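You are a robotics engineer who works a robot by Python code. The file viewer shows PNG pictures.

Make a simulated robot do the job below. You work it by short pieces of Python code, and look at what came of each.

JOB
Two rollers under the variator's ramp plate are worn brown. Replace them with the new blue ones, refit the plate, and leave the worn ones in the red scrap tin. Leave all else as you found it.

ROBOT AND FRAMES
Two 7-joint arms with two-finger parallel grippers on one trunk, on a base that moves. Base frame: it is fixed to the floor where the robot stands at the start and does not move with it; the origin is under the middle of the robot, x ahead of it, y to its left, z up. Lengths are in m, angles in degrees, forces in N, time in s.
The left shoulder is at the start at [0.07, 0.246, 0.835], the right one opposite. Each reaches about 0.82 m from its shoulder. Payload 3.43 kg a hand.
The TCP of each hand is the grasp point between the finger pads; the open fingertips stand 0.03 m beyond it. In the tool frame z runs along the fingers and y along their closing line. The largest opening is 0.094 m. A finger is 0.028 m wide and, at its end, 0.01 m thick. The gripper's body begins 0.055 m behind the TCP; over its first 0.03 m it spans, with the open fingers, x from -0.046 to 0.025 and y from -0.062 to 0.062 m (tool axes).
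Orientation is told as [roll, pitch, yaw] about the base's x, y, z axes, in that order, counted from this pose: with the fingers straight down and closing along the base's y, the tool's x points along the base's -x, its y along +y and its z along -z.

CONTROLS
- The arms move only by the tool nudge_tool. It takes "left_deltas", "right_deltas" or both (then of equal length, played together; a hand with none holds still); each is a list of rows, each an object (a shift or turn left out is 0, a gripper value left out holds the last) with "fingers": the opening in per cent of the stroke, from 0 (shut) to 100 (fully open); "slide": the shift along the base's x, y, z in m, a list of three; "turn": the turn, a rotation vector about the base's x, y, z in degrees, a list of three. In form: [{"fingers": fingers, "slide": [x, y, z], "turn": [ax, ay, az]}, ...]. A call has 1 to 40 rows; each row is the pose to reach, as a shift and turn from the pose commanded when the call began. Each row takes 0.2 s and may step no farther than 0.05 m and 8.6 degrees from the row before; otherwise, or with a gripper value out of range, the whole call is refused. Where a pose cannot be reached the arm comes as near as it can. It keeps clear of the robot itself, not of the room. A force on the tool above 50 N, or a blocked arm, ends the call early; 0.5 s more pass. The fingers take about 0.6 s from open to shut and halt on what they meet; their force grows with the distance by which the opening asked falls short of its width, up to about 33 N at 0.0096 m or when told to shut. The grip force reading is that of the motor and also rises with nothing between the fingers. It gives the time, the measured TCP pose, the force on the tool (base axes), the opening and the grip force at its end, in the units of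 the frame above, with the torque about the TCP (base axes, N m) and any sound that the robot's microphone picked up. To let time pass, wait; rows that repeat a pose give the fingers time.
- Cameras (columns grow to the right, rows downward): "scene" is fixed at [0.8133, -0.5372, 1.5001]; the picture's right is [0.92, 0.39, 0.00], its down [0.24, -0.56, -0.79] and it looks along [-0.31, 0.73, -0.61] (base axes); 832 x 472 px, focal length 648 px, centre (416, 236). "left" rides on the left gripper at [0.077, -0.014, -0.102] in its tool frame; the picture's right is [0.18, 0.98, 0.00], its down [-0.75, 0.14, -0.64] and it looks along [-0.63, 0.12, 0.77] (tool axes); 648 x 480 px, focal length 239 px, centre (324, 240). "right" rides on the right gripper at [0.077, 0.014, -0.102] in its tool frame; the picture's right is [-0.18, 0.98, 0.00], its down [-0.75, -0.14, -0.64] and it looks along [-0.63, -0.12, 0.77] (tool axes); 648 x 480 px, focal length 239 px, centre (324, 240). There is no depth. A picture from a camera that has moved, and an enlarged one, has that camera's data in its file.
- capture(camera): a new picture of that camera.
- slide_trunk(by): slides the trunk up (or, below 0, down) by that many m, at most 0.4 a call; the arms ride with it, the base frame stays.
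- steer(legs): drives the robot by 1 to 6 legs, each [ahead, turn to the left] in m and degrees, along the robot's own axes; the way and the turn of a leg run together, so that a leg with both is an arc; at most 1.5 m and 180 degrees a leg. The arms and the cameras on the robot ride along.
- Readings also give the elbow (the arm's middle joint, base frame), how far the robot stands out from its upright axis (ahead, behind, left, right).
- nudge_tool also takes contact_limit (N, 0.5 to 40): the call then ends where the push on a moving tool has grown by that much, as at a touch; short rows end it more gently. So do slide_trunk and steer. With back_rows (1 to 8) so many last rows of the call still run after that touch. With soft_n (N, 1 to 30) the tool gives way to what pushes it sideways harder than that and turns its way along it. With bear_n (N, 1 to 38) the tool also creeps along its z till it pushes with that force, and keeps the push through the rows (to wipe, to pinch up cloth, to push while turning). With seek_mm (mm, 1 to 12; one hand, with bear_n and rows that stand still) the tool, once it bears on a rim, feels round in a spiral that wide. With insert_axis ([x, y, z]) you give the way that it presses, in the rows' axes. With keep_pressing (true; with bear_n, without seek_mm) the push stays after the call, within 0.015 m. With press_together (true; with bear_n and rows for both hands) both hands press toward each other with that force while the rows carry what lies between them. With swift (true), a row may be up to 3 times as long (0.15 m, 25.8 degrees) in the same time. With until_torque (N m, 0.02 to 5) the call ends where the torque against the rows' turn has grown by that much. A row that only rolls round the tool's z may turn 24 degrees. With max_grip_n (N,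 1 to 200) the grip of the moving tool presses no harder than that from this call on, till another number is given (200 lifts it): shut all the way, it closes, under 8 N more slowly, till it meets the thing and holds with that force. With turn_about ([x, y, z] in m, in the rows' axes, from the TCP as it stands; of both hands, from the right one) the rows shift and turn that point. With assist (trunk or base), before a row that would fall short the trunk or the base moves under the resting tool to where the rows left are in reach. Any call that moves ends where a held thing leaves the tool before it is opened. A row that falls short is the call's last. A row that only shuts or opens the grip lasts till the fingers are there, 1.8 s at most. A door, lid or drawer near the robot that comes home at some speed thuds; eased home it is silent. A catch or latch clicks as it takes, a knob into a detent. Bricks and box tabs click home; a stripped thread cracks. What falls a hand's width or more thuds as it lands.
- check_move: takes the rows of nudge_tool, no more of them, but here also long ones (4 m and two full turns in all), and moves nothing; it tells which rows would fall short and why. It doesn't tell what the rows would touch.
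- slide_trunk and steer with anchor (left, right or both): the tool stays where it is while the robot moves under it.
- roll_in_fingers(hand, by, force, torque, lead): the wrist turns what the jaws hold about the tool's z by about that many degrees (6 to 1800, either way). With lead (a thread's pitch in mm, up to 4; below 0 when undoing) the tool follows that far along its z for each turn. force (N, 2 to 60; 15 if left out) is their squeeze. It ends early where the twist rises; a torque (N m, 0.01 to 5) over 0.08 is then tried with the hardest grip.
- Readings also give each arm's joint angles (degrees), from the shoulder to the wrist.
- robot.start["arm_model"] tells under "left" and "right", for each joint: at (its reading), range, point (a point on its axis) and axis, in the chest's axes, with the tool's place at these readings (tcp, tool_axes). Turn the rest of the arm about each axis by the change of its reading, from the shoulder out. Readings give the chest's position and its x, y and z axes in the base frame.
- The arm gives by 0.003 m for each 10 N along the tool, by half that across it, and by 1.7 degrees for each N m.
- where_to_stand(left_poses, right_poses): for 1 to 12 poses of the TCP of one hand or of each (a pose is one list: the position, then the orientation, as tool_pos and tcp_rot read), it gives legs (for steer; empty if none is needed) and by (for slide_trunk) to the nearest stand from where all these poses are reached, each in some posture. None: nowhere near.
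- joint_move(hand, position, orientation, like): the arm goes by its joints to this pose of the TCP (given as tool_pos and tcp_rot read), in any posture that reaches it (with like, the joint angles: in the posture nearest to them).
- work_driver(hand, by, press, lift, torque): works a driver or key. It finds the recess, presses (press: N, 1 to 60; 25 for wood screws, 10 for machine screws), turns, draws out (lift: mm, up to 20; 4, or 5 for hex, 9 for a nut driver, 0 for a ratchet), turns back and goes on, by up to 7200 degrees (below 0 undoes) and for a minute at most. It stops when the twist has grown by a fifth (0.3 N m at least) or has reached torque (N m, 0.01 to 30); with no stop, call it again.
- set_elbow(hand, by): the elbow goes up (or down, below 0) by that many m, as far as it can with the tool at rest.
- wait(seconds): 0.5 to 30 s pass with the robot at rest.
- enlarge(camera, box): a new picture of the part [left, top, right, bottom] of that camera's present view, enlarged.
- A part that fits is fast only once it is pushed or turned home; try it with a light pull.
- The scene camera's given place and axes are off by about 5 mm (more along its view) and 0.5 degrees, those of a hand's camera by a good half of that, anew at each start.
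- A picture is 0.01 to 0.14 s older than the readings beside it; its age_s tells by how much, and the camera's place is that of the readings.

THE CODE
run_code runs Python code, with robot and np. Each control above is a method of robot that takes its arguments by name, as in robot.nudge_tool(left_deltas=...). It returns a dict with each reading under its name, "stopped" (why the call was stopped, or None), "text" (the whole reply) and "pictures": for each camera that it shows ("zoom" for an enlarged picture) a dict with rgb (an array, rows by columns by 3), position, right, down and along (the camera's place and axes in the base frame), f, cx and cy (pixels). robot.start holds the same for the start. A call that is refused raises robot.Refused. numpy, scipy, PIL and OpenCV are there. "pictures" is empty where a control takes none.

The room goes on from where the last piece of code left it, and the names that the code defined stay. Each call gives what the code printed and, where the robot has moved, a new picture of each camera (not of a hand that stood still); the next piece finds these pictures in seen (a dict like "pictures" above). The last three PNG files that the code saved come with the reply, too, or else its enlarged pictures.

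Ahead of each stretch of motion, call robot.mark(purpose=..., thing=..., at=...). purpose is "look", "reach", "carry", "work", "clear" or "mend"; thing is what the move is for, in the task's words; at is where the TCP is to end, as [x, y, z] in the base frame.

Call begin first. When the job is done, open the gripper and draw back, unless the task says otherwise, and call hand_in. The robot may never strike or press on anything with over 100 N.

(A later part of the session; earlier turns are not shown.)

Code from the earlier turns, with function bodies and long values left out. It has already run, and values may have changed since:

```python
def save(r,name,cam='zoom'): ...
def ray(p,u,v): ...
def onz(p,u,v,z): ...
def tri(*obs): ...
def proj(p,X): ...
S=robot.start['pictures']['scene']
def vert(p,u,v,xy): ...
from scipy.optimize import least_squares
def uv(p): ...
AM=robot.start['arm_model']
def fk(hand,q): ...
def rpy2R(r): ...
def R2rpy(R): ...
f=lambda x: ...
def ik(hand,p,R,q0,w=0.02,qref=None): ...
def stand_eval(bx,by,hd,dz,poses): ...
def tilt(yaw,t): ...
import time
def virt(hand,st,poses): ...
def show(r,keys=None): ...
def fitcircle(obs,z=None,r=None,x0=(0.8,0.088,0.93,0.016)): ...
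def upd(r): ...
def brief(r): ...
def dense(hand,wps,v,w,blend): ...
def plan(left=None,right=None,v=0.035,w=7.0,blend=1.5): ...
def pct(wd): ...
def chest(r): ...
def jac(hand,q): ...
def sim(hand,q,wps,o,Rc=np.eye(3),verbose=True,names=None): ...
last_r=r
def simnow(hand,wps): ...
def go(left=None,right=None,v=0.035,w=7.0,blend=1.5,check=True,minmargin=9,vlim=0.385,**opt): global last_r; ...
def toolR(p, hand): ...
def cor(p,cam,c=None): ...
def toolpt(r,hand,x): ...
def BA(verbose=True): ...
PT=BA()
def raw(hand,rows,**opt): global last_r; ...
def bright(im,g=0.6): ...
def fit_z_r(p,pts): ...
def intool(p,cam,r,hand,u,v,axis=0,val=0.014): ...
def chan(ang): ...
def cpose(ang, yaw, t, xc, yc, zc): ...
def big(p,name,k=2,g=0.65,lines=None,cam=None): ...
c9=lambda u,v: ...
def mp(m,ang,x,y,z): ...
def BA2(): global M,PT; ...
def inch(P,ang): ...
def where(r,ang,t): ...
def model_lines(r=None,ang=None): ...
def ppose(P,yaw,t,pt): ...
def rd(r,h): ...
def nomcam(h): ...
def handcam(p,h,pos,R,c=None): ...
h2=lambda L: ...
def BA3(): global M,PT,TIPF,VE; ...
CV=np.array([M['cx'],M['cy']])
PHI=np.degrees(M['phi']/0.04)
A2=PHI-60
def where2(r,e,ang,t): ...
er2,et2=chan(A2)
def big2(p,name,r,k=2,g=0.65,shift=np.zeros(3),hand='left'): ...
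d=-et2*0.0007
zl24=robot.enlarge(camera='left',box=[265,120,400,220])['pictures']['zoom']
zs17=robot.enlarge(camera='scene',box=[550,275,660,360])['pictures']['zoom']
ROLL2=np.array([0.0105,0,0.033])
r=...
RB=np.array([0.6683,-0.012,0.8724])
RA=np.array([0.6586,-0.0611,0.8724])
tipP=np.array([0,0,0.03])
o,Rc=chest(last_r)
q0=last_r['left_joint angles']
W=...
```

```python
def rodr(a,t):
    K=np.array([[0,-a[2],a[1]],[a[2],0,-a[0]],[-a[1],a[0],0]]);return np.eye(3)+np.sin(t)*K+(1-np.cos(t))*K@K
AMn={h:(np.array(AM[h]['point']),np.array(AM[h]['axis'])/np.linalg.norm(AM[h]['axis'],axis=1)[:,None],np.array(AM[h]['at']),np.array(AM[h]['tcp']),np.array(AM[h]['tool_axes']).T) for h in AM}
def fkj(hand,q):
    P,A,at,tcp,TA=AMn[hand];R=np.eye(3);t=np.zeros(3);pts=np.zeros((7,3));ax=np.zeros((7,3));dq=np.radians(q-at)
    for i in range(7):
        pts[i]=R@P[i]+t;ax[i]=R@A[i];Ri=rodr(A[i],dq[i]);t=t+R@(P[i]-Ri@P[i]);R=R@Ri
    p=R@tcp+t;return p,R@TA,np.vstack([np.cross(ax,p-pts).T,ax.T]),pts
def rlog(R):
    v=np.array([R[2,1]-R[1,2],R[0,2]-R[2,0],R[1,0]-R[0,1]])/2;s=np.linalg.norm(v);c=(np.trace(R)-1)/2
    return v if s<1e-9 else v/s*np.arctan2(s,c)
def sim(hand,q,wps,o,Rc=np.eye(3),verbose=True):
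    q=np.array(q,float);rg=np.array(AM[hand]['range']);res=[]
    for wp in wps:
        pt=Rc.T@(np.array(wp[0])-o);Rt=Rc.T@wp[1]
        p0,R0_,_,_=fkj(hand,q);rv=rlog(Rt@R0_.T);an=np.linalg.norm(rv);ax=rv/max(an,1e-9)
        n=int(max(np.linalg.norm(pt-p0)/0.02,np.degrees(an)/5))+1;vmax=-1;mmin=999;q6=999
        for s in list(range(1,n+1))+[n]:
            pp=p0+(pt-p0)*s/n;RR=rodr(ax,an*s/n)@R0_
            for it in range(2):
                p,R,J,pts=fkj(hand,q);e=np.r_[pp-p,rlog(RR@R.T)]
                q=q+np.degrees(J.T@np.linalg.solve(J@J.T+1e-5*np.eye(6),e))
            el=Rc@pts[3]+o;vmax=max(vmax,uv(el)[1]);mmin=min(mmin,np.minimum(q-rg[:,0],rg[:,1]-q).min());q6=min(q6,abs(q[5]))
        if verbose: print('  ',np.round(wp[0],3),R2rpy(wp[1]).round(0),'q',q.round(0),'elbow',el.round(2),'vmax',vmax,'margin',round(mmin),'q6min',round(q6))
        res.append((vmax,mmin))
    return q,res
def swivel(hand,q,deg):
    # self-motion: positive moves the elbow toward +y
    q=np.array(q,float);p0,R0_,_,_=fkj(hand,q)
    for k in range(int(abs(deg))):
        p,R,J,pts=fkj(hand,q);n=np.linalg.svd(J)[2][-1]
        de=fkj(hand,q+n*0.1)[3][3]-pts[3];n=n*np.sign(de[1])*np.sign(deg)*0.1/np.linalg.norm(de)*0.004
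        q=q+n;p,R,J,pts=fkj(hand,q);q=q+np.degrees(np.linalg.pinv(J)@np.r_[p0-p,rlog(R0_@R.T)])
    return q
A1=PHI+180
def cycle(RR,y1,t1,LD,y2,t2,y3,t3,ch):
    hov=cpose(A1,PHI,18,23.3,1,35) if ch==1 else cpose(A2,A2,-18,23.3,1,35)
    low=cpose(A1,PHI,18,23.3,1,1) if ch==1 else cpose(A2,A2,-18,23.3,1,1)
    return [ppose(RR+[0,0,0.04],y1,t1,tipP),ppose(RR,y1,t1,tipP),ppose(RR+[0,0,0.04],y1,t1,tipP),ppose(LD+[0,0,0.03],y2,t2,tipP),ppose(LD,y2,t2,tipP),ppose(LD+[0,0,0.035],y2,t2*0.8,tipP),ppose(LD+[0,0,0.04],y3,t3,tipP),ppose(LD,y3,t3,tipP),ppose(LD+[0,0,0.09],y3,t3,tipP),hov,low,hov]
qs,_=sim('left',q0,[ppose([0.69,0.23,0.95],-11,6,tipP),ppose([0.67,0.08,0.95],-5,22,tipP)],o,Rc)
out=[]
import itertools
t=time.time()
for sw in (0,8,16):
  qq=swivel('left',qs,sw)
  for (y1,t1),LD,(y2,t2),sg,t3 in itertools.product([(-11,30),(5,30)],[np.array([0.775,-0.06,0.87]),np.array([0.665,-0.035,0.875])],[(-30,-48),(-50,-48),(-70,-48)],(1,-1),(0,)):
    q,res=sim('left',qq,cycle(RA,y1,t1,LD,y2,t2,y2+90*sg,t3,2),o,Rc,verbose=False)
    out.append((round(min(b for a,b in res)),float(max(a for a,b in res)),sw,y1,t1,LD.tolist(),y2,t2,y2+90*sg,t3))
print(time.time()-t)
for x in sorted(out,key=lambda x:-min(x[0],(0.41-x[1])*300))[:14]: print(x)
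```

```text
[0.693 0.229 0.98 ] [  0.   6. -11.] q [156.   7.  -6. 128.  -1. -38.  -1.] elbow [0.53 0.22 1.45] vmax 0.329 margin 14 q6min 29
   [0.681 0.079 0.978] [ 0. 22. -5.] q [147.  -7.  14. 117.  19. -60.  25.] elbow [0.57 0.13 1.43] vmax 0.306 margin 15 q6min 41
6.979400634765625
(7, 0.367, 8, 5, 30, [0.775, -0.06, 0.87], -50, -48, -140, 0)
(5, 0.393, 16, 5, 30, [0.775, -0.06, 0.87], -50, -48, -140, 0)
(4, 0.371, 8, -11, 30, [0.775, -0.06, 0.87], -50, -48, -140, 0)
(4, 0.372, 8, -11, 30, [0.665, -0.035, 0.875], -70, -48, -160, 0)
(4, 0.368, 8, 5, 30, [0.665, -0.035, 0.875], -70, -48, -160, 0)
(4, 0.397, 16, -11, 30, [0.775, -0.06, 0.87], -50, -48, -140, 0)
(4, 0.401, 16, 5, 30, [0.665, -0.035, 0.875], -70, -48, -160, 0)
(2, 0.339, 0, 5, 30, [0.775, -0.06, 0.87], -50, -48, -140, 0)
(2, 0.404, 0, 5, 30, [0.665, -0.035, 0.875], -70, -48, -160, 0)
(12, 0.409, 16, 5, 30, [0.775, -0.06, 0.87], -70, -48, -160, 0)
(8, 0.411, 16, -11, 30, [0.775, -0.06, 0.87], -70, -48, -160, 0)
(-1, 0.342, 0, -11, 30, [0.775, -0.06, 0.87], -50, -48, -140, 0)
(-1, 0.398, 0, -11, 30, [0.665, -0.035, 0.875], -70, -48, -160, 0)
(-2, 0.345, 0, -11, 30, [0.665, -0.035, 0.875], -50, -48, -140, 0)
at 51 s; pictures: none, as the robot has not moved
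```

```python
rng=np.random.default_rng(0)
QS={sw:swivel('left',qs,sw) for sw in (0,4,8,12,16)}
out=[];t=time.time()
while time.time()-t<50:
    sw=int(rng.choice(list(QS)));sgn=rng.choice([1,-1])
    y1=round(rng.uniform(-25,25)) if sgn>0 else round(rng.uniform(-110,-40))
    t1=30 if sgn>0 else -25;t2=-48 if sgn>0 else 53
    if sgn>0: LD=np.array([rng.uniform(0.74,0.88),rng.uniform(-0.1,-0.04),0.87]).round(3);y2=round(rng.uniform(-90,-20))
    else: LD=[np.array([0.668,-0.012,0.875]),np.array([0.66,0.05,0.87]),np.array([0.65,0.11,0.87])][rng.integers(3)];y2=round(rng.uniform(-50,60))
    y3=y2+90*int(rng.choice([1,-1]));t3=round(rng.uniform(-25,25))
    q,res=sim('left',QS[sw],cycle(RA,y1,t1,LD,y2,t2,y3,t3,2),o,Rc,verbose=False)
    out.append((round(min(b for a,b in res)),float(max(a for a,b in res)),sw,y1,t1,LD.tolist(),y2,t2,y3,t3))
print(len(out))
for s in (1,-1):
  for x in sorted([x for x in out if x[4]*s>0],key=lambda x:-min(x[0],(0.41-x[1])*300))[:10]: print(x)
```

```text
447
(11, 0.363, 16, 8, 30, [0.754, -0.094, 0.87], -62, -48, -152, 16)
(12, 0.379, 12, 13, 30, [0.792, -0.068, 0.87], -65, -48, -155, 16)
(8, 0.36, 16, -11, 30, [0.78, -0.042, 0.87], -60, -48, 30, 15)
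(7, 0.335, 8, 4, 30, [0.768, -0.052, 0.87], -56, -48, 34, 24)
(7, 0.368, 16, -19, 30, [0.813, -0.066, 0.87], -54, -48, 36, 19)
(7, 0.339, 0, 25, 30, [0.821, -0.047, 0.87], -42, -48, -132, 0)
(6, 0.36, 4, 11, 30, [0.752, -0.079, 0.87], -54, -48, -144, -4)
(6, 0.349, 16, 14, 30, [0.764, -0.065, 0.87], -52, -48, 38, 13)
(6, 0.35, 16, 6, 30, [0.743, -0.077, 0.87], -68, -48, 22, 14)
(6, 0.369, 0, 20, 30, [0.857, -0.079, 0.87], -56, -48, -146, -10)
(12, 0.37, 12, -84, -25, [0.668, -0.012, 0.875], 42, 53, -48, 11)
(12, 0.372, 16, -96, -25, [0.66, 0.05, 0.87], -17, 53, -107, 11)
(11, 0.358, 4, -103, -25, [0.65, 0.11, 0.87], 18, 53, -72, 16)
(10, 0.368, 12, -84, -25, [0.668, -0.012, 0.875], 15, 53, -75, 17)
(10, 0.34, 16, -79, -25, [0.668, -0.012, 0.875], -15, 53, 75, 21)
(10, 0.359, 12, -76, -25, [0.668, -0.012, 0.875], -1, 53, -91, -3)
(10, 0.318, 0, -87, -25, [0.668, -0.012, 0.875], 15, 53, -75, -14)
(9, 0.371, 12, -83, -25, [0.66, 0.05, 0.87], -8, 53, -98, 24)
(9, 0.354, 4, -101, -25, [0.66, 0.05, 0.87], 29, 53, -61, 13)
(9, 0.342, 16, -90, -25, [0.65, 0.11, 0.87], -40, 53, 50, 19)
at 51 s; pictures: none, as the robot has not moved
```

```python
ZB=0.8654
PK=np.array([-0.0035,0,0.03])
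def pickpose(xy,dz=0,yaw=-87): return ppose([xy[0],xy[1],ZB+0.0015+0.0175*np.sin(np.radians(20))+dz],yaw,-20,PK)
aT=np.array([np.sin(np.radians(20)),0,np.cos(np.radians(20))])
RCEN=PK+aT*(0.0015+0.0175*np.sin(np.radians(20))-0.007)
print('roller centre in tool',RCEN)
def laypose(xy,dz=0,yaw=-22,t=58):
    s=np.radians(20+t);return ppose([xy[0],xy[1],ZB+0.009*np.sin(s)+0.007*np.cos(s)+dz],yaw,t,RCEN)
G1=np.array([-0.0104,0,0.0327]);G2=np.array([0.0104,0,0.0327])
def seqB(ly=-22):
    L=np.r_[RB[:2],ZB+0.009]
    return [ppose([0.69,0.235,0.945],-14,6,tipP),ppose([0.675,0.11,0.945],-55,-4,tipP),pickpose(RB,0.035),pickpose(RB),pickpose(RB,0.025),laypose(RB,0.025,ly),laypose(RB,0,ly),laypose(RB,0.035,ly,50),ppose(L+[0,0,0.035],ly+90,18,G1),ppose(L,ly+90,18,G1),ppose(L+[0,0,0.07],ly+80,18,G1),cpose(A1,PHI,18,23.3,1,45),cpose(A1,PHI,18,23.3,1,1),cpose(A1,PHI,18,23.3,1,45)]
def seqA(ly=-22,LD=RB):
    L=np.r_[LD[:2],ZB+0.009]
    return [ppose([0.70,0.01,0.95],-45,-2,tipP),pickpose(RA,0.035),pickpose(RA),pickpose(RA,0.025),laypose(LD,0.025,ly),laypose(LD,0,ly),laypose(LD,0.035,ly,50),ppose(L+[0,0,0.035],ly-90,-18,G2),ppose(L,ly-90,-18,G2),ppose(L+[0,0,0.08],ly-80,-18,G2),cpose(A2,A2,-18,23.3,1,55),cpose(A2,A2,-18,23.3,1,1),cpose(A2,A2,-18,23.3,1,45)]
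q,_=sim('left',q0,seqB(),o,Rc);print()
q,_=sim('left',q,seqA(),o,Rc)
```

```text
roller centre in tool [-0.003334    0.          0.03045608]
   [0.693 0.234 0.975] [ -0.   6. -14.] q [155.   8.  -7. 128.  -2. -37.  -3.] elbow [0.54 0.22 1.45] vmax 0.33 margin 15 q6min 29
   [0.674 0.112 0.975] [  0.  -4. -55.] q [158.   6.  13. 138. -16. -24. -19.] elbow [0.53 0.2  1.46] vmax 0.319 margin 6 q6min 24
   [0.668 0.002 0.935] [ -0. -20. -87.] q [140.  11.  26. 132. -32. -10. -37.] elbow [0.6  0.22 1.4 ] vmax 0.331 margin 7 q6min 10
   [0.668 0.002 0.9  ] [ -0. -20. -87.] q [134.   6.  24. 130. -35.  -4. -39.] elbow [0.62 0.2  1.38] vmax 0.323 margin 13 q6min 4
   [0.668 0.002 0.925] [ -0. -20. -87.] q [138.   9.  25. 132. -33.  -8. -38.] elbow [0.6  0.21 1.4 ] vmax 0.326 margin 12 q6min 6
   [ 0.691 -0.021  0.92 ] [  0.  58. -22.] q [ 108.  -23.   17.   68.   40. -119.   50.] elbow [0.65 0.06 1.26] vmax 0.312 margin 0 q6min 12
   [ 0.691 -0.021  0.895] [  0.  58. -22.] q [ 104.  -24.   15.   65.   39. -118.   50.] elbow [0.65 0.05 1.24] vmax 0.182 margin -1 q6min 118
   [ 0.688 -0.02   0.933] [  0.  50. -22.] q [ 118.  -23.   18.   78.   34. -105.   42.] elbow [0.64 0.06 1.3 ] vmax 0.18 margin 0 q6min 105
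   [ 0.668 -0.012  0.944] [ 0. 18. 68.] q [150. -17.  20. 126.  59. -33.  55.] elbow [0.55 0.09 1.43] vmax 0.199 margin 1 q6min 33
   [ 0.668 -0.012  0.909] [ 0. 18. 68.] q [142. -16.  19. 124.  60. -27.  49.] elbow [0.58 0.09 1.4 ] vmax 0.201 margin 7 q6min 27
   [ 0.668 -0.012  0.979] [-0. 18. 58.] q [156. -17.  20. 125.  54. -43.  57.] elbow [0.53 0.08 1.44] vmax 0.194 margin 6 q6min 31
   [0.775 0.079 0.992] [ 0. 18. 19.] q [141. -11.   5. 100.  36. -68.  36.] elbow [0.59 0.12 1.41] vmax 0.233 margin 6 q6min 47
   [0.775 0.079 0.948] [ 0. 18. 19.] q [135. -12.   4.  98.  35. -62.  33.] elbow [0.61 0.12 1.38] vmax 0.234 margin 11 q6min 62
   [0.775 0.079 0.992] [ 0. 18. 19.] q [141. -11.   5. 100.  36. -68.  36.] elbow [0.59 0.12 1.41] vmax 0.234 margin 11 q6min 64

   [0.699 0.011 0.98 ] [  0.  -2. -45.] q [156. -13.  25. 124.  10. -31. -11.] elbow [0.53 0.1  1.45] vmax 0.229 margin 10 q6min 31
   [ 0.658 -0.048  0.935] [ -0. -20. -87.] q [140.   0.  32. 130. -15.  -7. -45.] elbow [0.59 0.16 1.41] vmax 0.276 margin 12 q6min 7
   [ 0.658 -0.048  0.9  ] [ -0. -20. -87.] q [134.  -3.  29. 127. -17.  -2. -47.] elbow [0.61 0.15 1.39] vmax 0.27 margin 16 q6min 2
   [ 0.658 -0.048  0.925] [ -0. -20. -87.] q [139.  -1.  31. 129. -15.  -6. -46.] elbow [0.6  0.16 1.4 ] vmax 0.273 margin 15 q6min 4
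   [ 0.691 -0.021  0.92 ] [  0.  58. -22.] q [ 109.  -26.   12.   68.   45. -119.   47.] elbow [0.64 0.04 1.26] vmax 0.259 margin -4 q6min 10
   [ 0.691 -0.021  0.895] [  0.  58. -22.] q [ 104.  -27.   11.   65.   43. -118.   47.] elbow [0.64 0.04 1.24] vmax 0.168 margin -4 q6min 118
   [ 0.688 -0.02   0.933] [  0.  50. -22.] q [ 119.  -27.   14.   78.   40. -106.   38.] elbow [0.63 0.04 1.3 ] vmax 0.164 margin -4 q6min 106
   [ 0.668 -0.012  0.944] [   0.  -18. -112.] q [138.  11.  30. 126. -19. -26. -64.] elbow [0.6  0.22 1.4 ] vmax 0.331 margin -4 q6min 26
   [ 0.668 -0.012  0.909] [   0.  -18. -112.] q [132.   8.  28. 124. -21. -20. -66.] elbow [0.62 0.2  1.38] vmax 0.326 margin 19 q6min 20
   [ 0.668 -0.012  0.989] [   0.  -18. -102.] q [147.  12.  31. 130. -12. -28. -56.] elbow [0.57 0.22 1.43] vmax 0.331 margin 14 q6min 21
   [0.821 0.072 1.002] [  0. -18. -41.] q [148.   3.  13. 113.   6. -24. -27.] elbow [0.57 0.19 1.43] vmax 0.332 margin 15 q6min 23
   [0.821 0.072 0.948] [  0. -18. -41.] q [139.   3.  13. 112.   4. -16. -31.] elbow [0.6  0.19 1.4 ] vmax 0.299 margin 25 q6min 16
   [0.821 0.072 0.992] [  0. -18. -41.] q [146.   3.  13. 113.   6. -22. -28.] elbow [0.57 0.19 1.43] vmax 0.298 margin 24 q6min 18
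at 51 s; pictures: none, as the robot has not moved
```

```python
def sim2(q,wps):
    q=np.array(q,float);vm=0;mm=999;q6=999;rg=np.array(AM['left']['range'])
    for wp in wps:
        q,res=sim('left',q,[wp],o,Rc,verbose=False);vm=max(vm,res[0][0]);mm=min(mm,res[0][1]);q6=min(q6,abs(q[5]))
    return q,(float(vm),round(mm),round(q6))
def seq(RR,py,ly,ch,LD=RB,ry=None,t2=58):
    L=np.r_[LD[:2],ZB+0.009]
    s=[pickpose(RR,0.035,py),pickpose(RR,0,py),pickpose(RR,0.025,py),laypose(LD,0.025,ly),laypose(LD,0,ly),laypose(LD,0.035,ly,50)]
    if ch==1: s+=[ppose(L+[0,0,0.035],ly+90,18,G1),ppose(L,ly+90,18,G1),ppose(L+[0,0,0.07],ly+80,18,G1),cpose(A1,PHI,18,23.3,1,45),cpose(A1,PHI,18,23.3,1,1),cpose(A1,PHI,18,23.3,1,45)]
    else: s+=[ppose(L+[0,0,0.035],ly-90,-18,G2),ppose(L,ly-90,-18,G2),ppose(L+[0,0,0.08],ly-80,-18,G2),cpose(A2,A2,-18,23.3,1,55),cpose(A2,A2,-18,23.3,1,1),cpose(A2,A2,-18,23.3,1,45)]
    return s
for py in (-105,-120,-135):
  qh,_=sim2(q0,[ppose([0.69,0.235,0.945],-14,6,tipP),ppose([0.69,0.11,0.955],py/2,4,tipP),pickpose(RB,0.035,py)])
  for sw in (0,5,10):
    for ly in (-20,):
      q1=swivel('left',qh,sw);qa,a=sim2(q1,seq(RB,py,ly,1));qb,b=sim2(qa,[ppose([0.70,0.01,0.95],py/2,4,tipP)]+seq(RA,py,ly,2))
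      print(py,sw,ly,a,b,q1.round(0))
```

```text
-105 0 -20 (0.369, 0, 18) (0.325, -4, 14) [134.  18.  30. 127. -34. -24. -50.]
-105 5 -20 (0.385, 2, 21) (0.341, -1, 15) [132.  22.  32. 127. -42. -27. -42.]
-105 10 -20 (0.401, 4, 22) (0.354, 0, 16) [129.  25.  35. 127. -49. -30. -36.]
-120 0 -20 (0.385, -1, 28) (0.319, -5, 16) [129.  22.  34. 123. -34. -35. -60.]
-120 5 -20 (0.401, 1, 25) (0.332, -3, 16) [126.  25.  37. 123. -39. -38. -54.]
-120 10 -20 (0.415, 3, 23) (0.344, -1, 16) [123.  28.  40. 123. -44. -42. -49.]
-135 0 -20 (0.39, -2, 29) (0.319, -7, 16) [125.  22.  38. 119. -32. -46. -70.]
-135 5 -20 (0.404, 0, 26) (0.333, -5, 16) [122.  26.  42. 119. -37. -49. -66.]
-135 10 -20 (0.417, 2, 24) (0.346, -2, 16) [119.  29.  45. 119. -41. -52. -61.]
at 51 s; pictures: none, as the robot has not moved
```

```python
AL1=16
def pickpose(xy,dz=0,yaw=-92): return ppose([xy[0],xy[1],ZB+0.0015+0.0175*np.sin(np.radians(AL1))+dz],yaw,-AL1,PK)
aT=np.array([np.sin(np.radians(AL1)),0,np.cos(np.radians(AL1))])
RCEN=PK+aT*(0.0015+0.0175*np.sin(np.radians(AL1))-0.007)
def laypose(xy,dz=0,yaw=-22,t=58):
    s=np.radians(AL1+t);return ppose([xy[0],xy[1],ZB+0.009*np.sin(s)+0.007*np.cos(s)+dz],yaw,t,RCEN)
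W=[(*ppose([0.695,0.235,0.925],-14,6,tipP),pct(0.028),0.025),(*ppose([0.70,0.12,0.925],-50,3,tipP),),pickpose(RB,0.04),pickpose(RB,0.025)]
simnow('left',W+[pickpose(RB)])
robot.mark(purpose='reach',thing='new blue roller',at=pickpose(RB)[0].round(4).tolist())
r=go(left=W,v=0.03,blend=1.5)
if r:
    r20=r
    zl30=robot.enlarge(camera='left',box=[260,110,400,230])['pictures']['zoom']
    zs30=robot.enlarge(camera='scene',box=[430,335,530,415])['pictures']['zoom']
    big(zl30,'z1.png',2);big(zs30,'z2.png',1.5)
```

```text
[0.698 0.234 0.955] [ -0.   6. -14.] q [151.   8.  -7. 126.  -3. -34.  -4.] elbow [0.56 0.22 1.44] vmax 0.331 margin 18 q6min 29
   [0.701 0.119 0.955] [  0.   3. -50.] q [150.   1.  13. 128. -12. -31. -13.] elbow [0.56 0.18 1.44] vmax 0.32 margin 16 q6min 31
   [ 0.669 -0.     0.94 ] [  0. -16. -92.] q [141.   9.  28. 130. -31. -17. -37.] elbow [0.59 0.21 1.41] vmax 0.321 margin 13 q6min 17
   [ 0.669 -0.     0.925] [  0. -16. -92.] q [138.   7.  27. 130. -32. -14. -38.] elbow [0.6 0.2 1.4] vmax 0.313 margin 14 q6min 14
   [ 0.669 -0.     0.9  ] [  0. -16. -92.] q [134.   4.  25. 128. -34.  -9. -38.] elbow [0.62 0.18 1.39] vmax 0.307 margin 15 q6min 9
t 54.7 stopped: None
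  left [0.6705, -0.0022, 0.9247] [0.0, -15.9, -92.1] F [-0.5, 1.0, -0.1] M [-0.02, 0.01, 0.02] w 0.028 gf 0.1 elbow [0.6015, 0.1939, 1.4008] q [137.9, 6.6, 27.1, 128.9, -31.8, -14.0, -38.0]
  right [0.6998, -0.3301, 0.9994] [-0.1, 0.3, 20.0] F [-0.2, 0.0, -2.4] M [-0.01, 0.04, 0.0] w 0.0305 gf 33.2 elbow [0.4911, -0.5697, 1.2964] q [143.3, 64.7, 30.5, 132.0, -56.3, -83.5, 58.6]
  > left joints allow a turn about the tool's z of: [180.0, -210.0]
  > stops so far: 1
  left elbow v 0.308
at 55 s; pictures: scene, left, z1.png, z2.png
```

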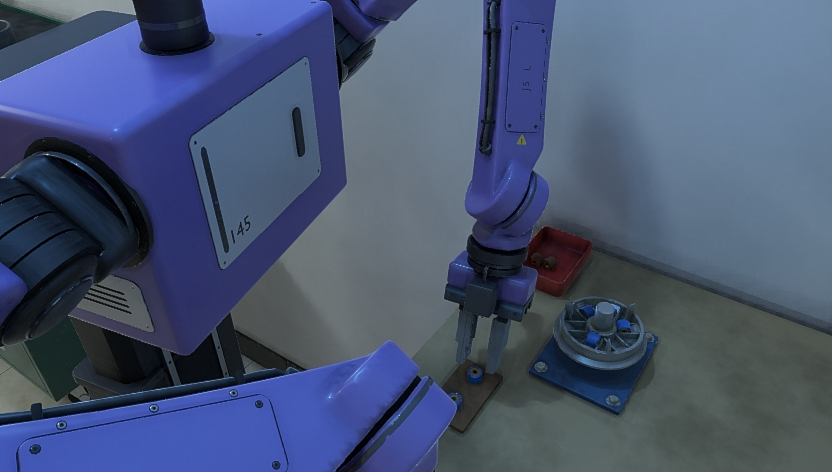

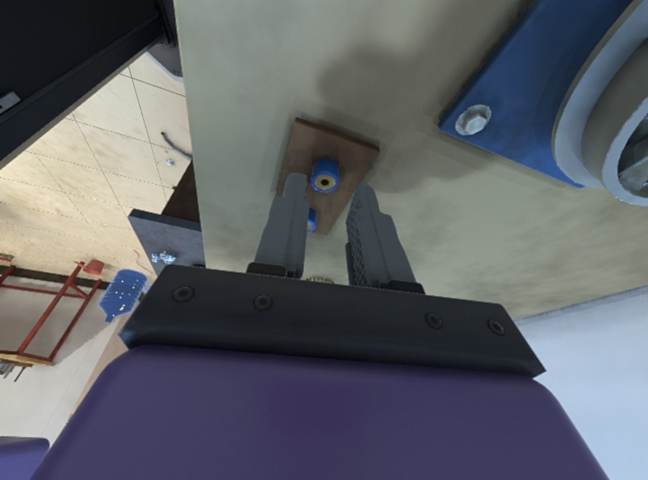

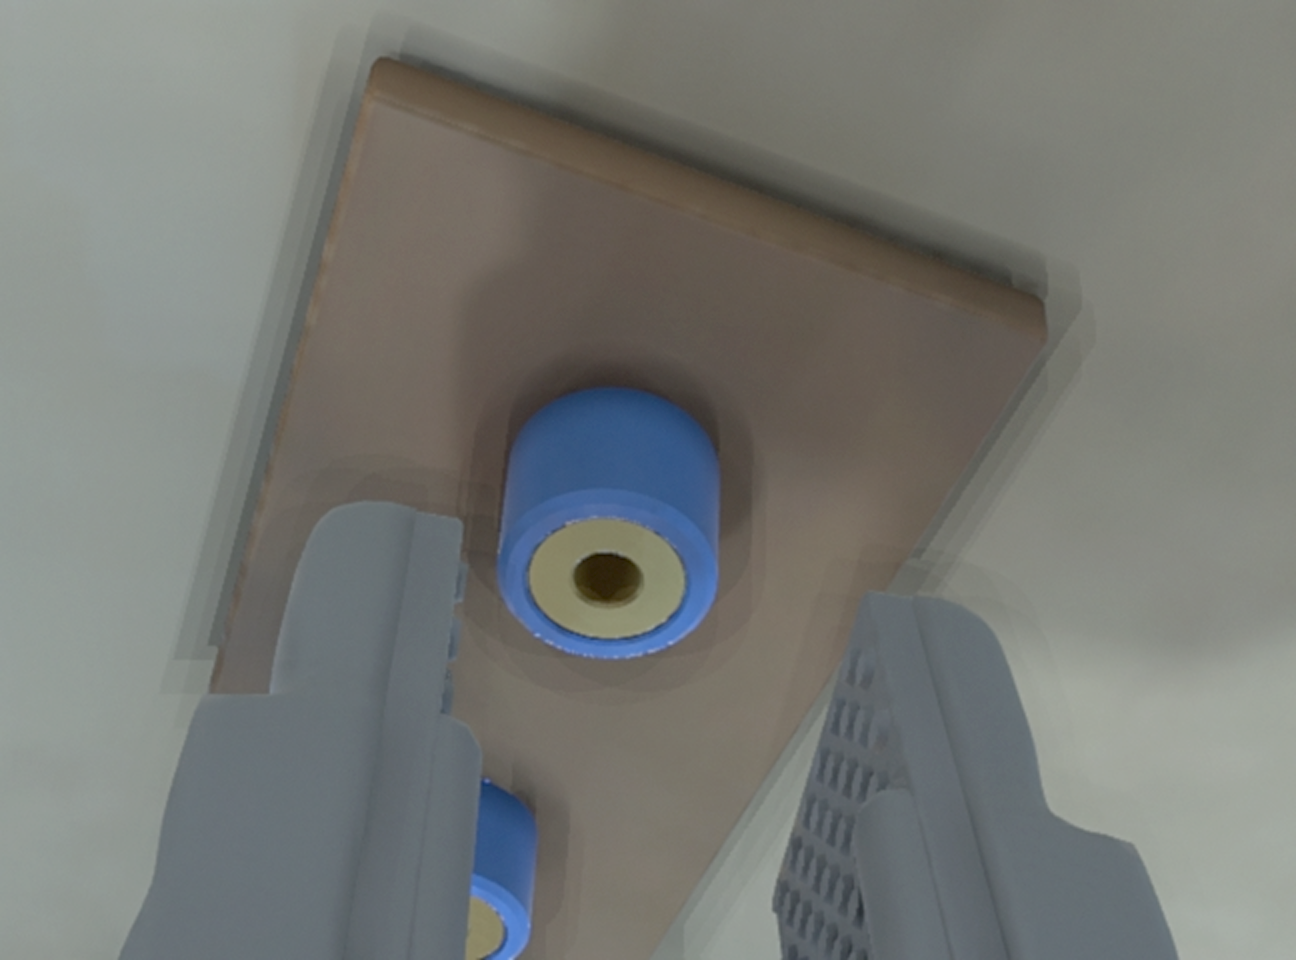

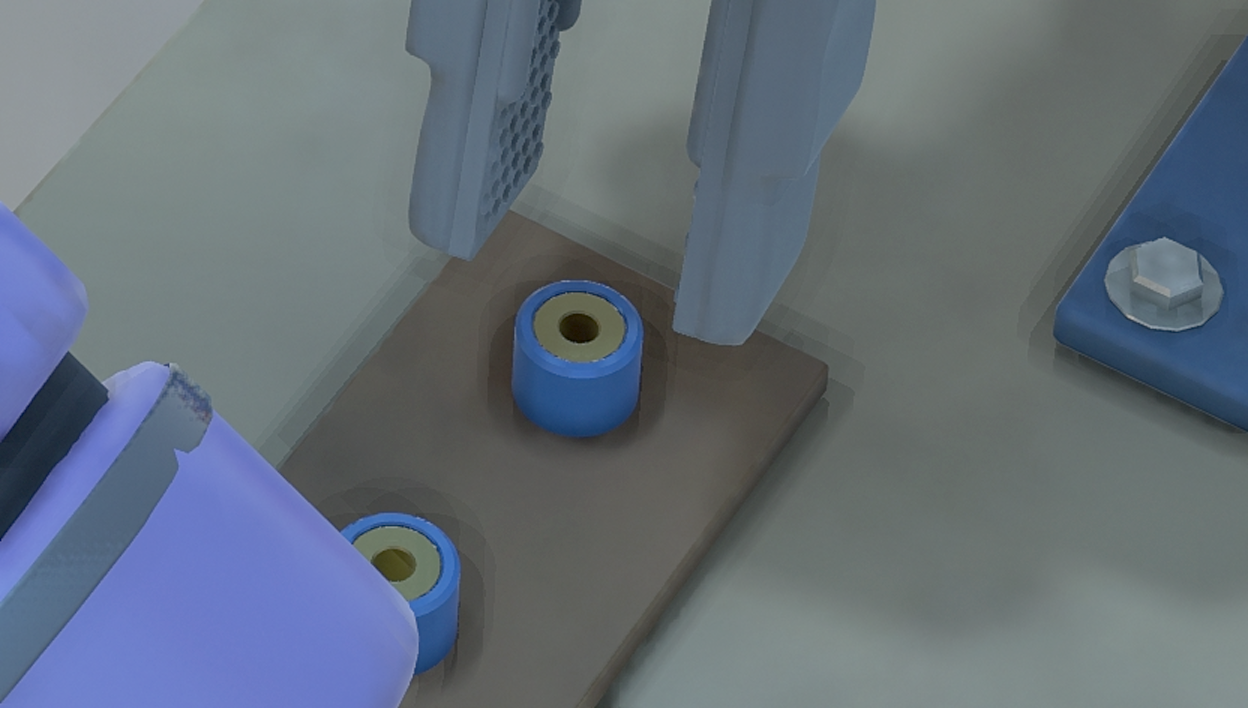

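```python
def handerr(r,leftobs,sceneobs,hand='left',prior=0.002):
    p0=np.array(r[hand+'_tool_pos']);R=rpy2R(r[hand+'_tcp_rot']);w=r[hand+'_width']/2+TIPF[1]
    def res(e):
        out=list(e/prior)
        for p,P,u,v in leftobs:
            q=handcam(p,hand,p0+e,R);out+=list((proj(q,P)-[u,v])/(0.0003*p['f']/np.linalg.norm(P-q['position'])))
        for p,sx,sy,u,v in sceneobs:
            q=cor(p,'scene');P=p0+e+R@[sx*TIPF[0],sy*w,TIPF[2]];out+=list((proj(q,P)-[u,v])/(0.0005*p['f']/0.8))
        return out
    s=least_squares(res,np.zeros(3),x_scale=0.001);print('hand err mm',(s.x*1000).round(1),'res',np.round(s.fun[3:],1));return s.x
e=handerr(r20,[(zl30,PT['B'],607/2,579/2),(zl30,PT['c2'],376/2,97/2),(zl30,PT['c3'],1043/2,341/2)],[(zs30,-1,-1,469/1.5,260/1.5),(zs30,-1,1,674/1.5,331/1.5)])
true=np.array(r20['left_tool_pos'])+e
d=pickpose(RB)[0]-true;print(d)
```

```text
hand err mm [ 0.3  0.2 -0.6] res [-0.1  2.4 -1.5 -3.   1.6  1.   0.5 -0.8 -0.  -1.3]
[-0.00208739  0.00157981 -0.02452926]
at 55 s; pictures: none, as the robot has not moved
```

```python
rows=[{'slide':[d[0]*min(1,2*s),d[1]*min(1,2*s),d[2]*s]} for s in (0.15,0.35,0.55,0.75,0.9,1.0)]
r=raw('left',rows,contact_limit=4)
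if not r['stopped']:
    r=raw('left',[{'fingers':0},{'fingers':0}],max_grip_n=22)
r21=r
zl31=robot.enlarge(camera='left',box=[260,130,400,250])['pictures']['zoom']
zs31=robot.enlarge(camera='scene',box=[430,335,530,415])['pictures']['zoom']
big(zl31,'z1.png',1.5);big(zs31,'z2.png',1.5)
```

```text
t 56.3 stopped: None
  left [0.6676, -0.0006, 0.8996] [0.0, -15.9, -92.0] F [-0.1, -0.2, 0.6] M [0.03, 0.0, -0.04] w 0.028 gf 0.0 elbow [0.6132, 0.1853, 1.3878] q [134.3, 3.6, 25.1, 127.8, -33.8, -9.1, -39.0]
  right [0.6997, -0.33, 0.9994] [-0.1, 0.3, 20.0] F [-0.3, 0.6, -0.9] M [-0.02, -0.01, 0.05] w 0.0305 gf 32.7 elbow [0.4911, -0.5697, 1.2964] q [143.3, 64.7, 30.5, 132.0, -56.3, -83.5, 58.6]
  > left joints allow a turn about the tool's z of: [180.0, -230.0]
  > stops so far: 1
t 57.5 stopped: None
  left [0.6681, -0.0012, 0.8999] [0.0, -15.9, -92.0] F [-0.2, 0.0, 1.5] M [0.01, 0.0, 0.0] w 0.0169 gf 19.1 elbow [0.6171, 0.1815, 1.386] q [134.3, 3.4, 25.2, 127.8, -33.8, -9.1, -38.9]
  right [0.6997, -0.3301, 0.9994] [-0.1, 0.3, 20.0] F [-0.3, -0.2, -0.3] M [-0.01, -0.01, 0.01] w 0.0305 gf 33.6 elbow [0.4911, -0.5697, 1.2964] q [143.3, 64.7, 30.5, 132.0, -56.3, -83.5, 58.6]
  > left joints allow a turn about the tool's z of: [180.0, -230.0]
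  > stops so far: 1
at 58 s; pictures: scene, left, z1.png, z2.png
```

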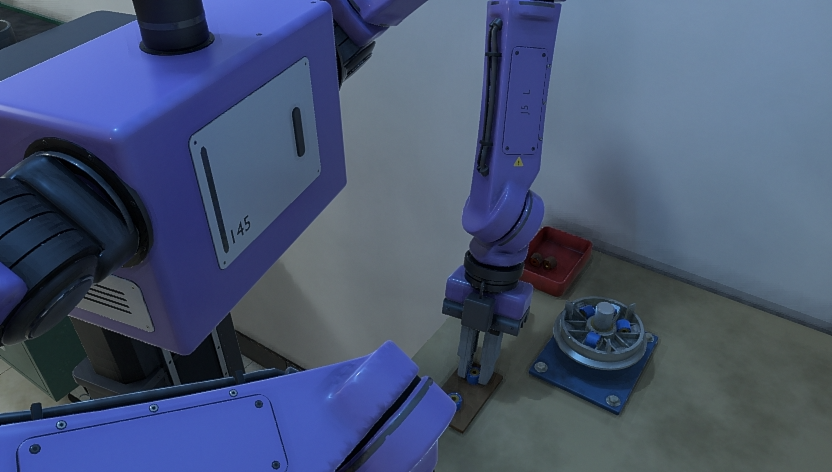

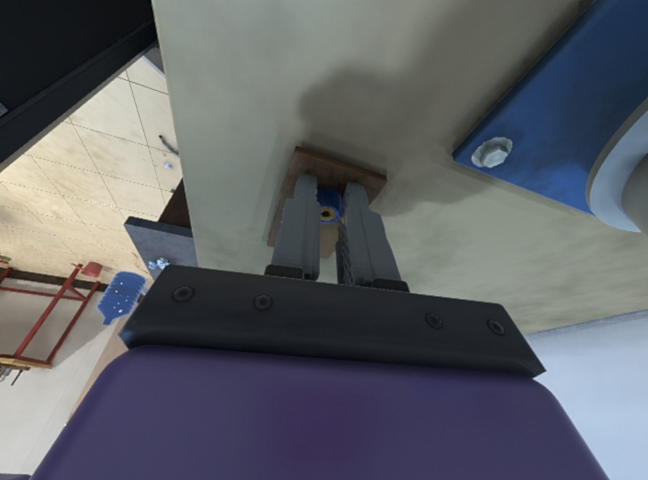

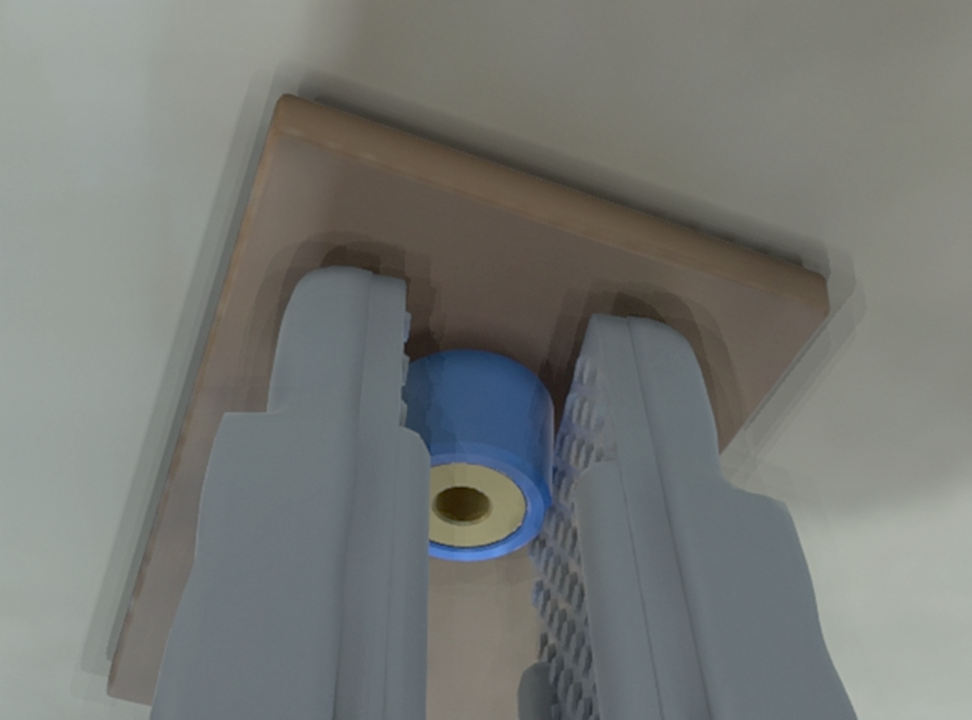

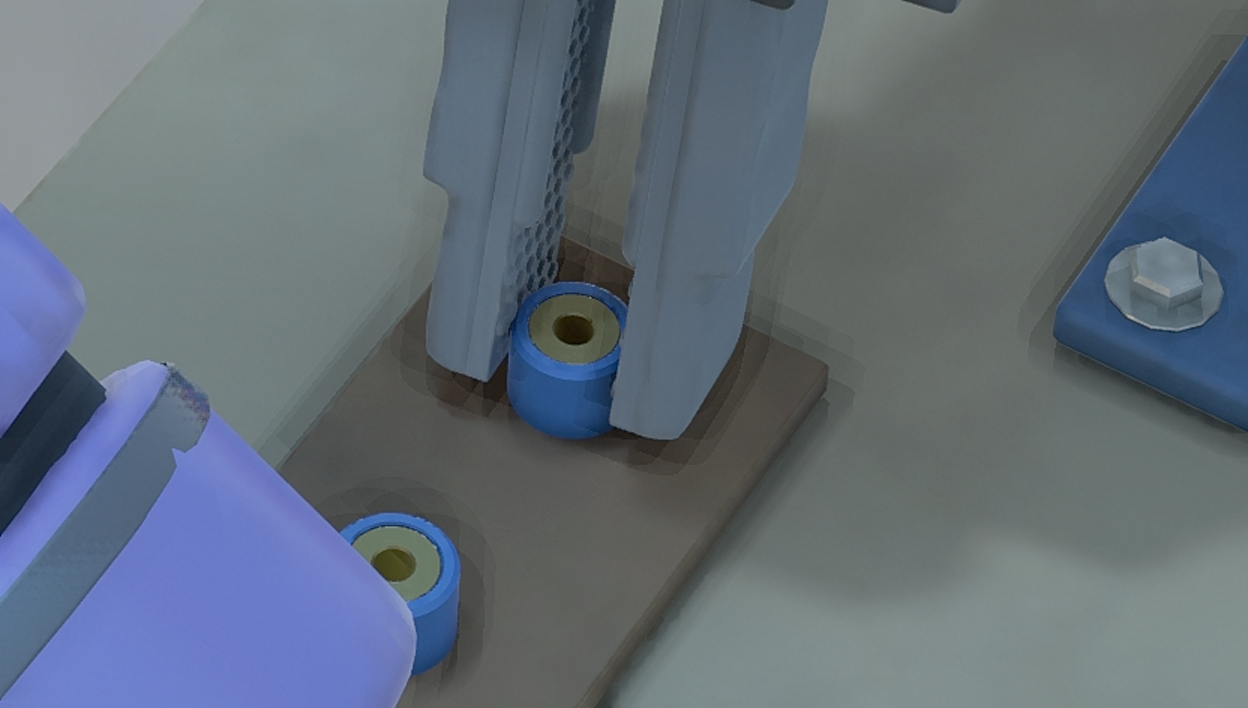

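```python
def handpts():
    g=np.array(list(itertools.product((-0.05,-0.012,0.028),np.linspace(-0.064,0.064,9),np.linspace(-0.13,-0.055,6))))
    cam=np.array(list(itertools.product((0.06,0.098),(-0.035,0.007),(-0.125,-0.082))))
    a=np.linspace(0,2*np.pi,16);wr=np.array([[0.06*np.cos(t),0.06*np.sin(t),z] for t in a for z in (-0.14,-0.18,-0.22)])
    return np.vstack([g,cam,wr])
HP=handpts()
def clear(pose):
    P=pose[0]+HP@pose[1].T;r_=np.linalg.norm(P[:,:2]-CV,axis=1)
    dv=np.min([np.hypot(np.maximum(r_-R_,0),np.maximum(P[:,2]-Z_,0)) for R_,Z_ in ((0.061,0.90),(0.052,0.936),(0.012,0.95))],axis=0).min()
    return round(dv*1000),round((P[:,2].min()-0.859)*1000)
for ly in (-22,-28): print(ly,clear(laypose(RB,0,ly)))
LY=-26
mid=lambda LD,dz=0.03: ppose([LD[0],LD[1],ZB+0.009+dz],-50,26,RCEN)
W=[(*pickpose(RB,0.02),None,0.02),mid(RB)]
simnow('left',W+[laypose(RB,0.02,LY),laypose(RB,0,LY)])
robot.mark(purpose='carry',thing='new blue roller, onto its side',at=laypose(RB,0,LY)[0].round(4).tolist())
r=go(left=W,v=0.03,blend=1.2,minmargin=4)
```

```text
-22 (19, 22)
-28 (30, 22)
   [ 0.669 -0.     0.92 ] [  0. -16. -92.] q [138.   6.  27. 129. -32. -13. -38.] elbow [0.61 0.2  1.4 ] vmax 0.31 margin 15 q6min 11
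   [ 0.674 -0.019  0.932] [  0.  26. -50.] q [138. -25.  28. 102.   9. -66.  12.] elbow [0.58 0.04 1.38] vmax 0.29 margin -2 q6min 15
   [ 0.689 -0.022  0.915] [ -0.  58. -26.] q [ 108.  -26.   15.   67.   40. -119.   47.] elbow [0.64 0.04 1.26] vmax 0.168 margin -4 q6min 72
   [ 0.689 -0.022  0.895] [ -0.  58. -26.] q [ 104.  -27.   13.   65.   39. -118.   47.] elbow [0.65 0.04 1.24] vmax 0.168 margin -4 q6min 118
LEFT SIM refuses 0.31 -2.282674219279528 [138. -25.  28. 102.   9. -66.  12.]
at 58 s; pictures: none, as the robot has not moved
```

```python
o,Rc=chest(last_r)
for yw,tt in ((-45,5),(-40,14),(-30,16),(-20,20),(-10,22)):
    m_=ppose([RB[0],RB[1],ZB+0.039],yw,tt,RCEN)
    q,res=sim('left',last_r['left_joint angles'],[pickpose(RB,0.02),m_],o,Rc,verbose=False)
    vs=[uv(Rc@fkj('left',swivel('left',q,s))[3][3]+o)[1] for s in (0,15,30,45,60,80)]
    print(yw,tt,q.round(0),res[-1],vs)
```

```text
-45 5 [148. -18.  30. 121.   1. -32.   4.] (np.float64(0.295), np.float64(5.406027760468923)) [np.float64(0.184), np.float64(0.239), np.float64(0.292), np.float64(0.34), np.float64(0.379), np.float64(0.415)]
-40 14 [144. -20.  29. 113.   7. -47.  12.] (np.float64(0.293), np.float64(2.8749020149529514)) [np.float64(0.175), np.float64(0.23), np.float64(0.282), np.float64(0.329), np.float64(0.367), np.float64(0.399)]
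-30 16 [143. -20.  27. 111.  12. -50.  18.] (np.float64(0.296), np.float64(3.0190201378774866)) [np.float64(0.177), np.float64(0.233), np.float64(0.286), np.float64(0.332), np.float64(0.37), np.float64(0.402)]
-20 20 [140. -19.  25. 108.  17. -56.  25.] (np.float64(0.297), np.float64(3.660339852829612)) [np.float64(0.183), np.float64(0.239), np.float64(0.292), np.float64(0.338), np.float64(0.375), np.float64(0.404)]
-10 22 [138. -18.  24. 107.  21. -58.  31.] (np.float64(0.299), np.float64(5.171755394012926)) [np.float64(0.192), np.float64(0.249), np.float64(0.302), np.float64(0.348), np.float64(0.384), np.float64(0.412)]
at 58 s; pictures: none, as the robot has not moved
```

```python
mid=lambda LD: ppose([LD[0],LD[1],ZB+0.036],-38,9,RCEN)
robot.mark(purpose='carry',thing='new blue roller, onto its side',at=laypose(RB,0,LY)[0].round(4).tolist())
r=go(left=[(*pickpose(RB,0.018),None,0.02),mid(RB)],v=0.03,w=8,blend=1.0,minmargin=4)
if r and not r['stopped']:
    r=go(left=[laypose(RB,0.012,LY)],v=0.03,w=7.5,blend=1.0,minmargin=-8)
    r22=r
zl32=robot.enlarge(camera='left',box=[260,130,400,250])['pictures']['zoom']
zs32=robot.enlarge(camera='scene',box=[430,335,530,415])['pictures']['zoom']
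big(zl32,'z1.png',1.5);big(zs32,'z2.png',1.5)
```

```text
LEFT SIM refuses 0.309 3.788722897180765 [146. -19.  29. 117.   6. -39.  10.]
at 58 s; pictures: z1.png, z2.png
```

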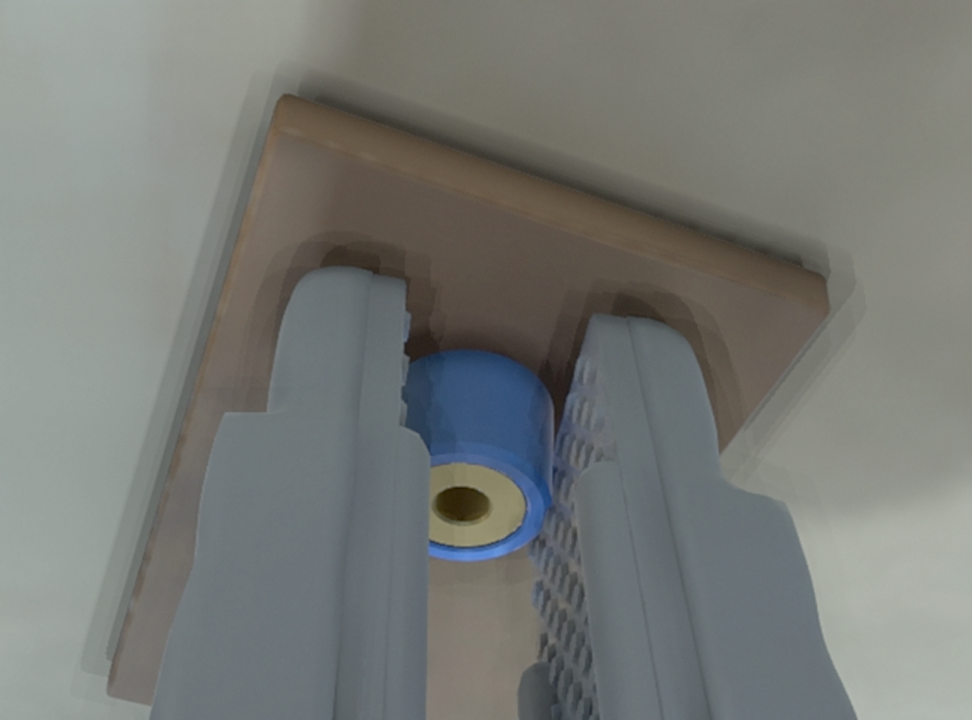

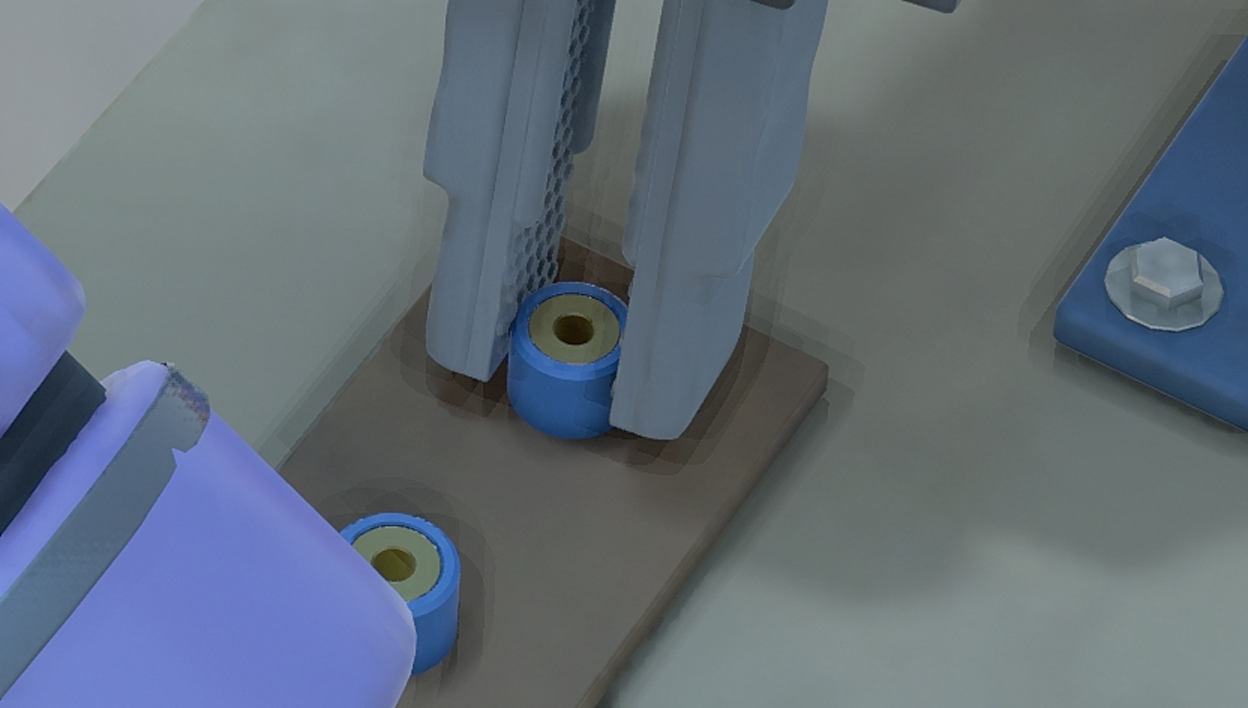

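```python
mid=lambda LD: ppose([LD[0],LD[1],ZB+0.036],-48,2,RCEN)
r=go(left=[(*pickpose(RB,0.018),None,0.02),mid(RB)],v=0.03,w=8,blend=1.0,minmargin=5)
if r and not r['stopped']:
    r=go(left=[laypose(RB,0.012,LY)],v=0.03,w=7.5,blend=1.0,minmargin=-8)
    r22=r
    zl32=robot.enlarge(camera='left',box=[260,130,400,250])['pictures']['zoom']
    zs32=robot.enlarge(camera='scene',box=[430,335,530,415])['pictures']['zoom']
    big(zl32,'z1.png',1.5);big(zs32,'z2.png',1.5)
```

```text
t 60.2 stopped: None
  left [0.6658, -0.0088, 0.9309] [-0.4, 2.0, -48.2] F [-0.2, 0.0, -0.4] M [0.01, -0.01, -0.01] w 0.0169 gf 19.4 elbow [0.5814, 0.1193, 1.4154] q [143.1, -8.8, 32.2, 123.3, -22.6, -30.0, 18.5]
  right [0.6998, -0.3299, 0.9994] [-0.1, 0.3, 20.0] F [-0.1, 0.1, -1.7] M [0.0, 0.01, 0.01] w 0.0305 gf 33.1 elbow [0.4912, -0.5677, 1.2978] q [143.3, 64.7, 30.5, 132.0, -56.4, -83.5, 58.6]
  > left joints allow a turn about the tool's z of: [240.0, -40.0]
  > stops so far: 1
  left elbow v 0.231
t 62.8 stopped: None
  left [0.6895, -0.0223, 0.9061] [0.3, 57.9, -26.0] F [0.3, -0.1, -0.1] M [0.0, -0.02, 0.01] w 0.0169 gf 19.1 elbow [0.6666, 0.097, 1.2326] q [100.8, -13.5, 31.7, 66.3, 22.0, -122.4, 61.2]
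  right [0.6998, -0.3301, 0.9994] [-0.1, 0.3, 20.0] F [-0.6, 0.6, -1.5] M [0.01, -0.04, 0.0] w 0.0305 gf 33.2 elbow [0.4912, -0.5701, 1.2986] q [143.5, 64.8, 30.5, 132.0, -56.1, -83.7, 58.6]
  > left joints allow a turn about the tool's z of: [280.0, -50.0]
  > stops so far: 1
  left elbow v 0.226
at 63 s; pictures: scene, left, z1.png, z2.png
```

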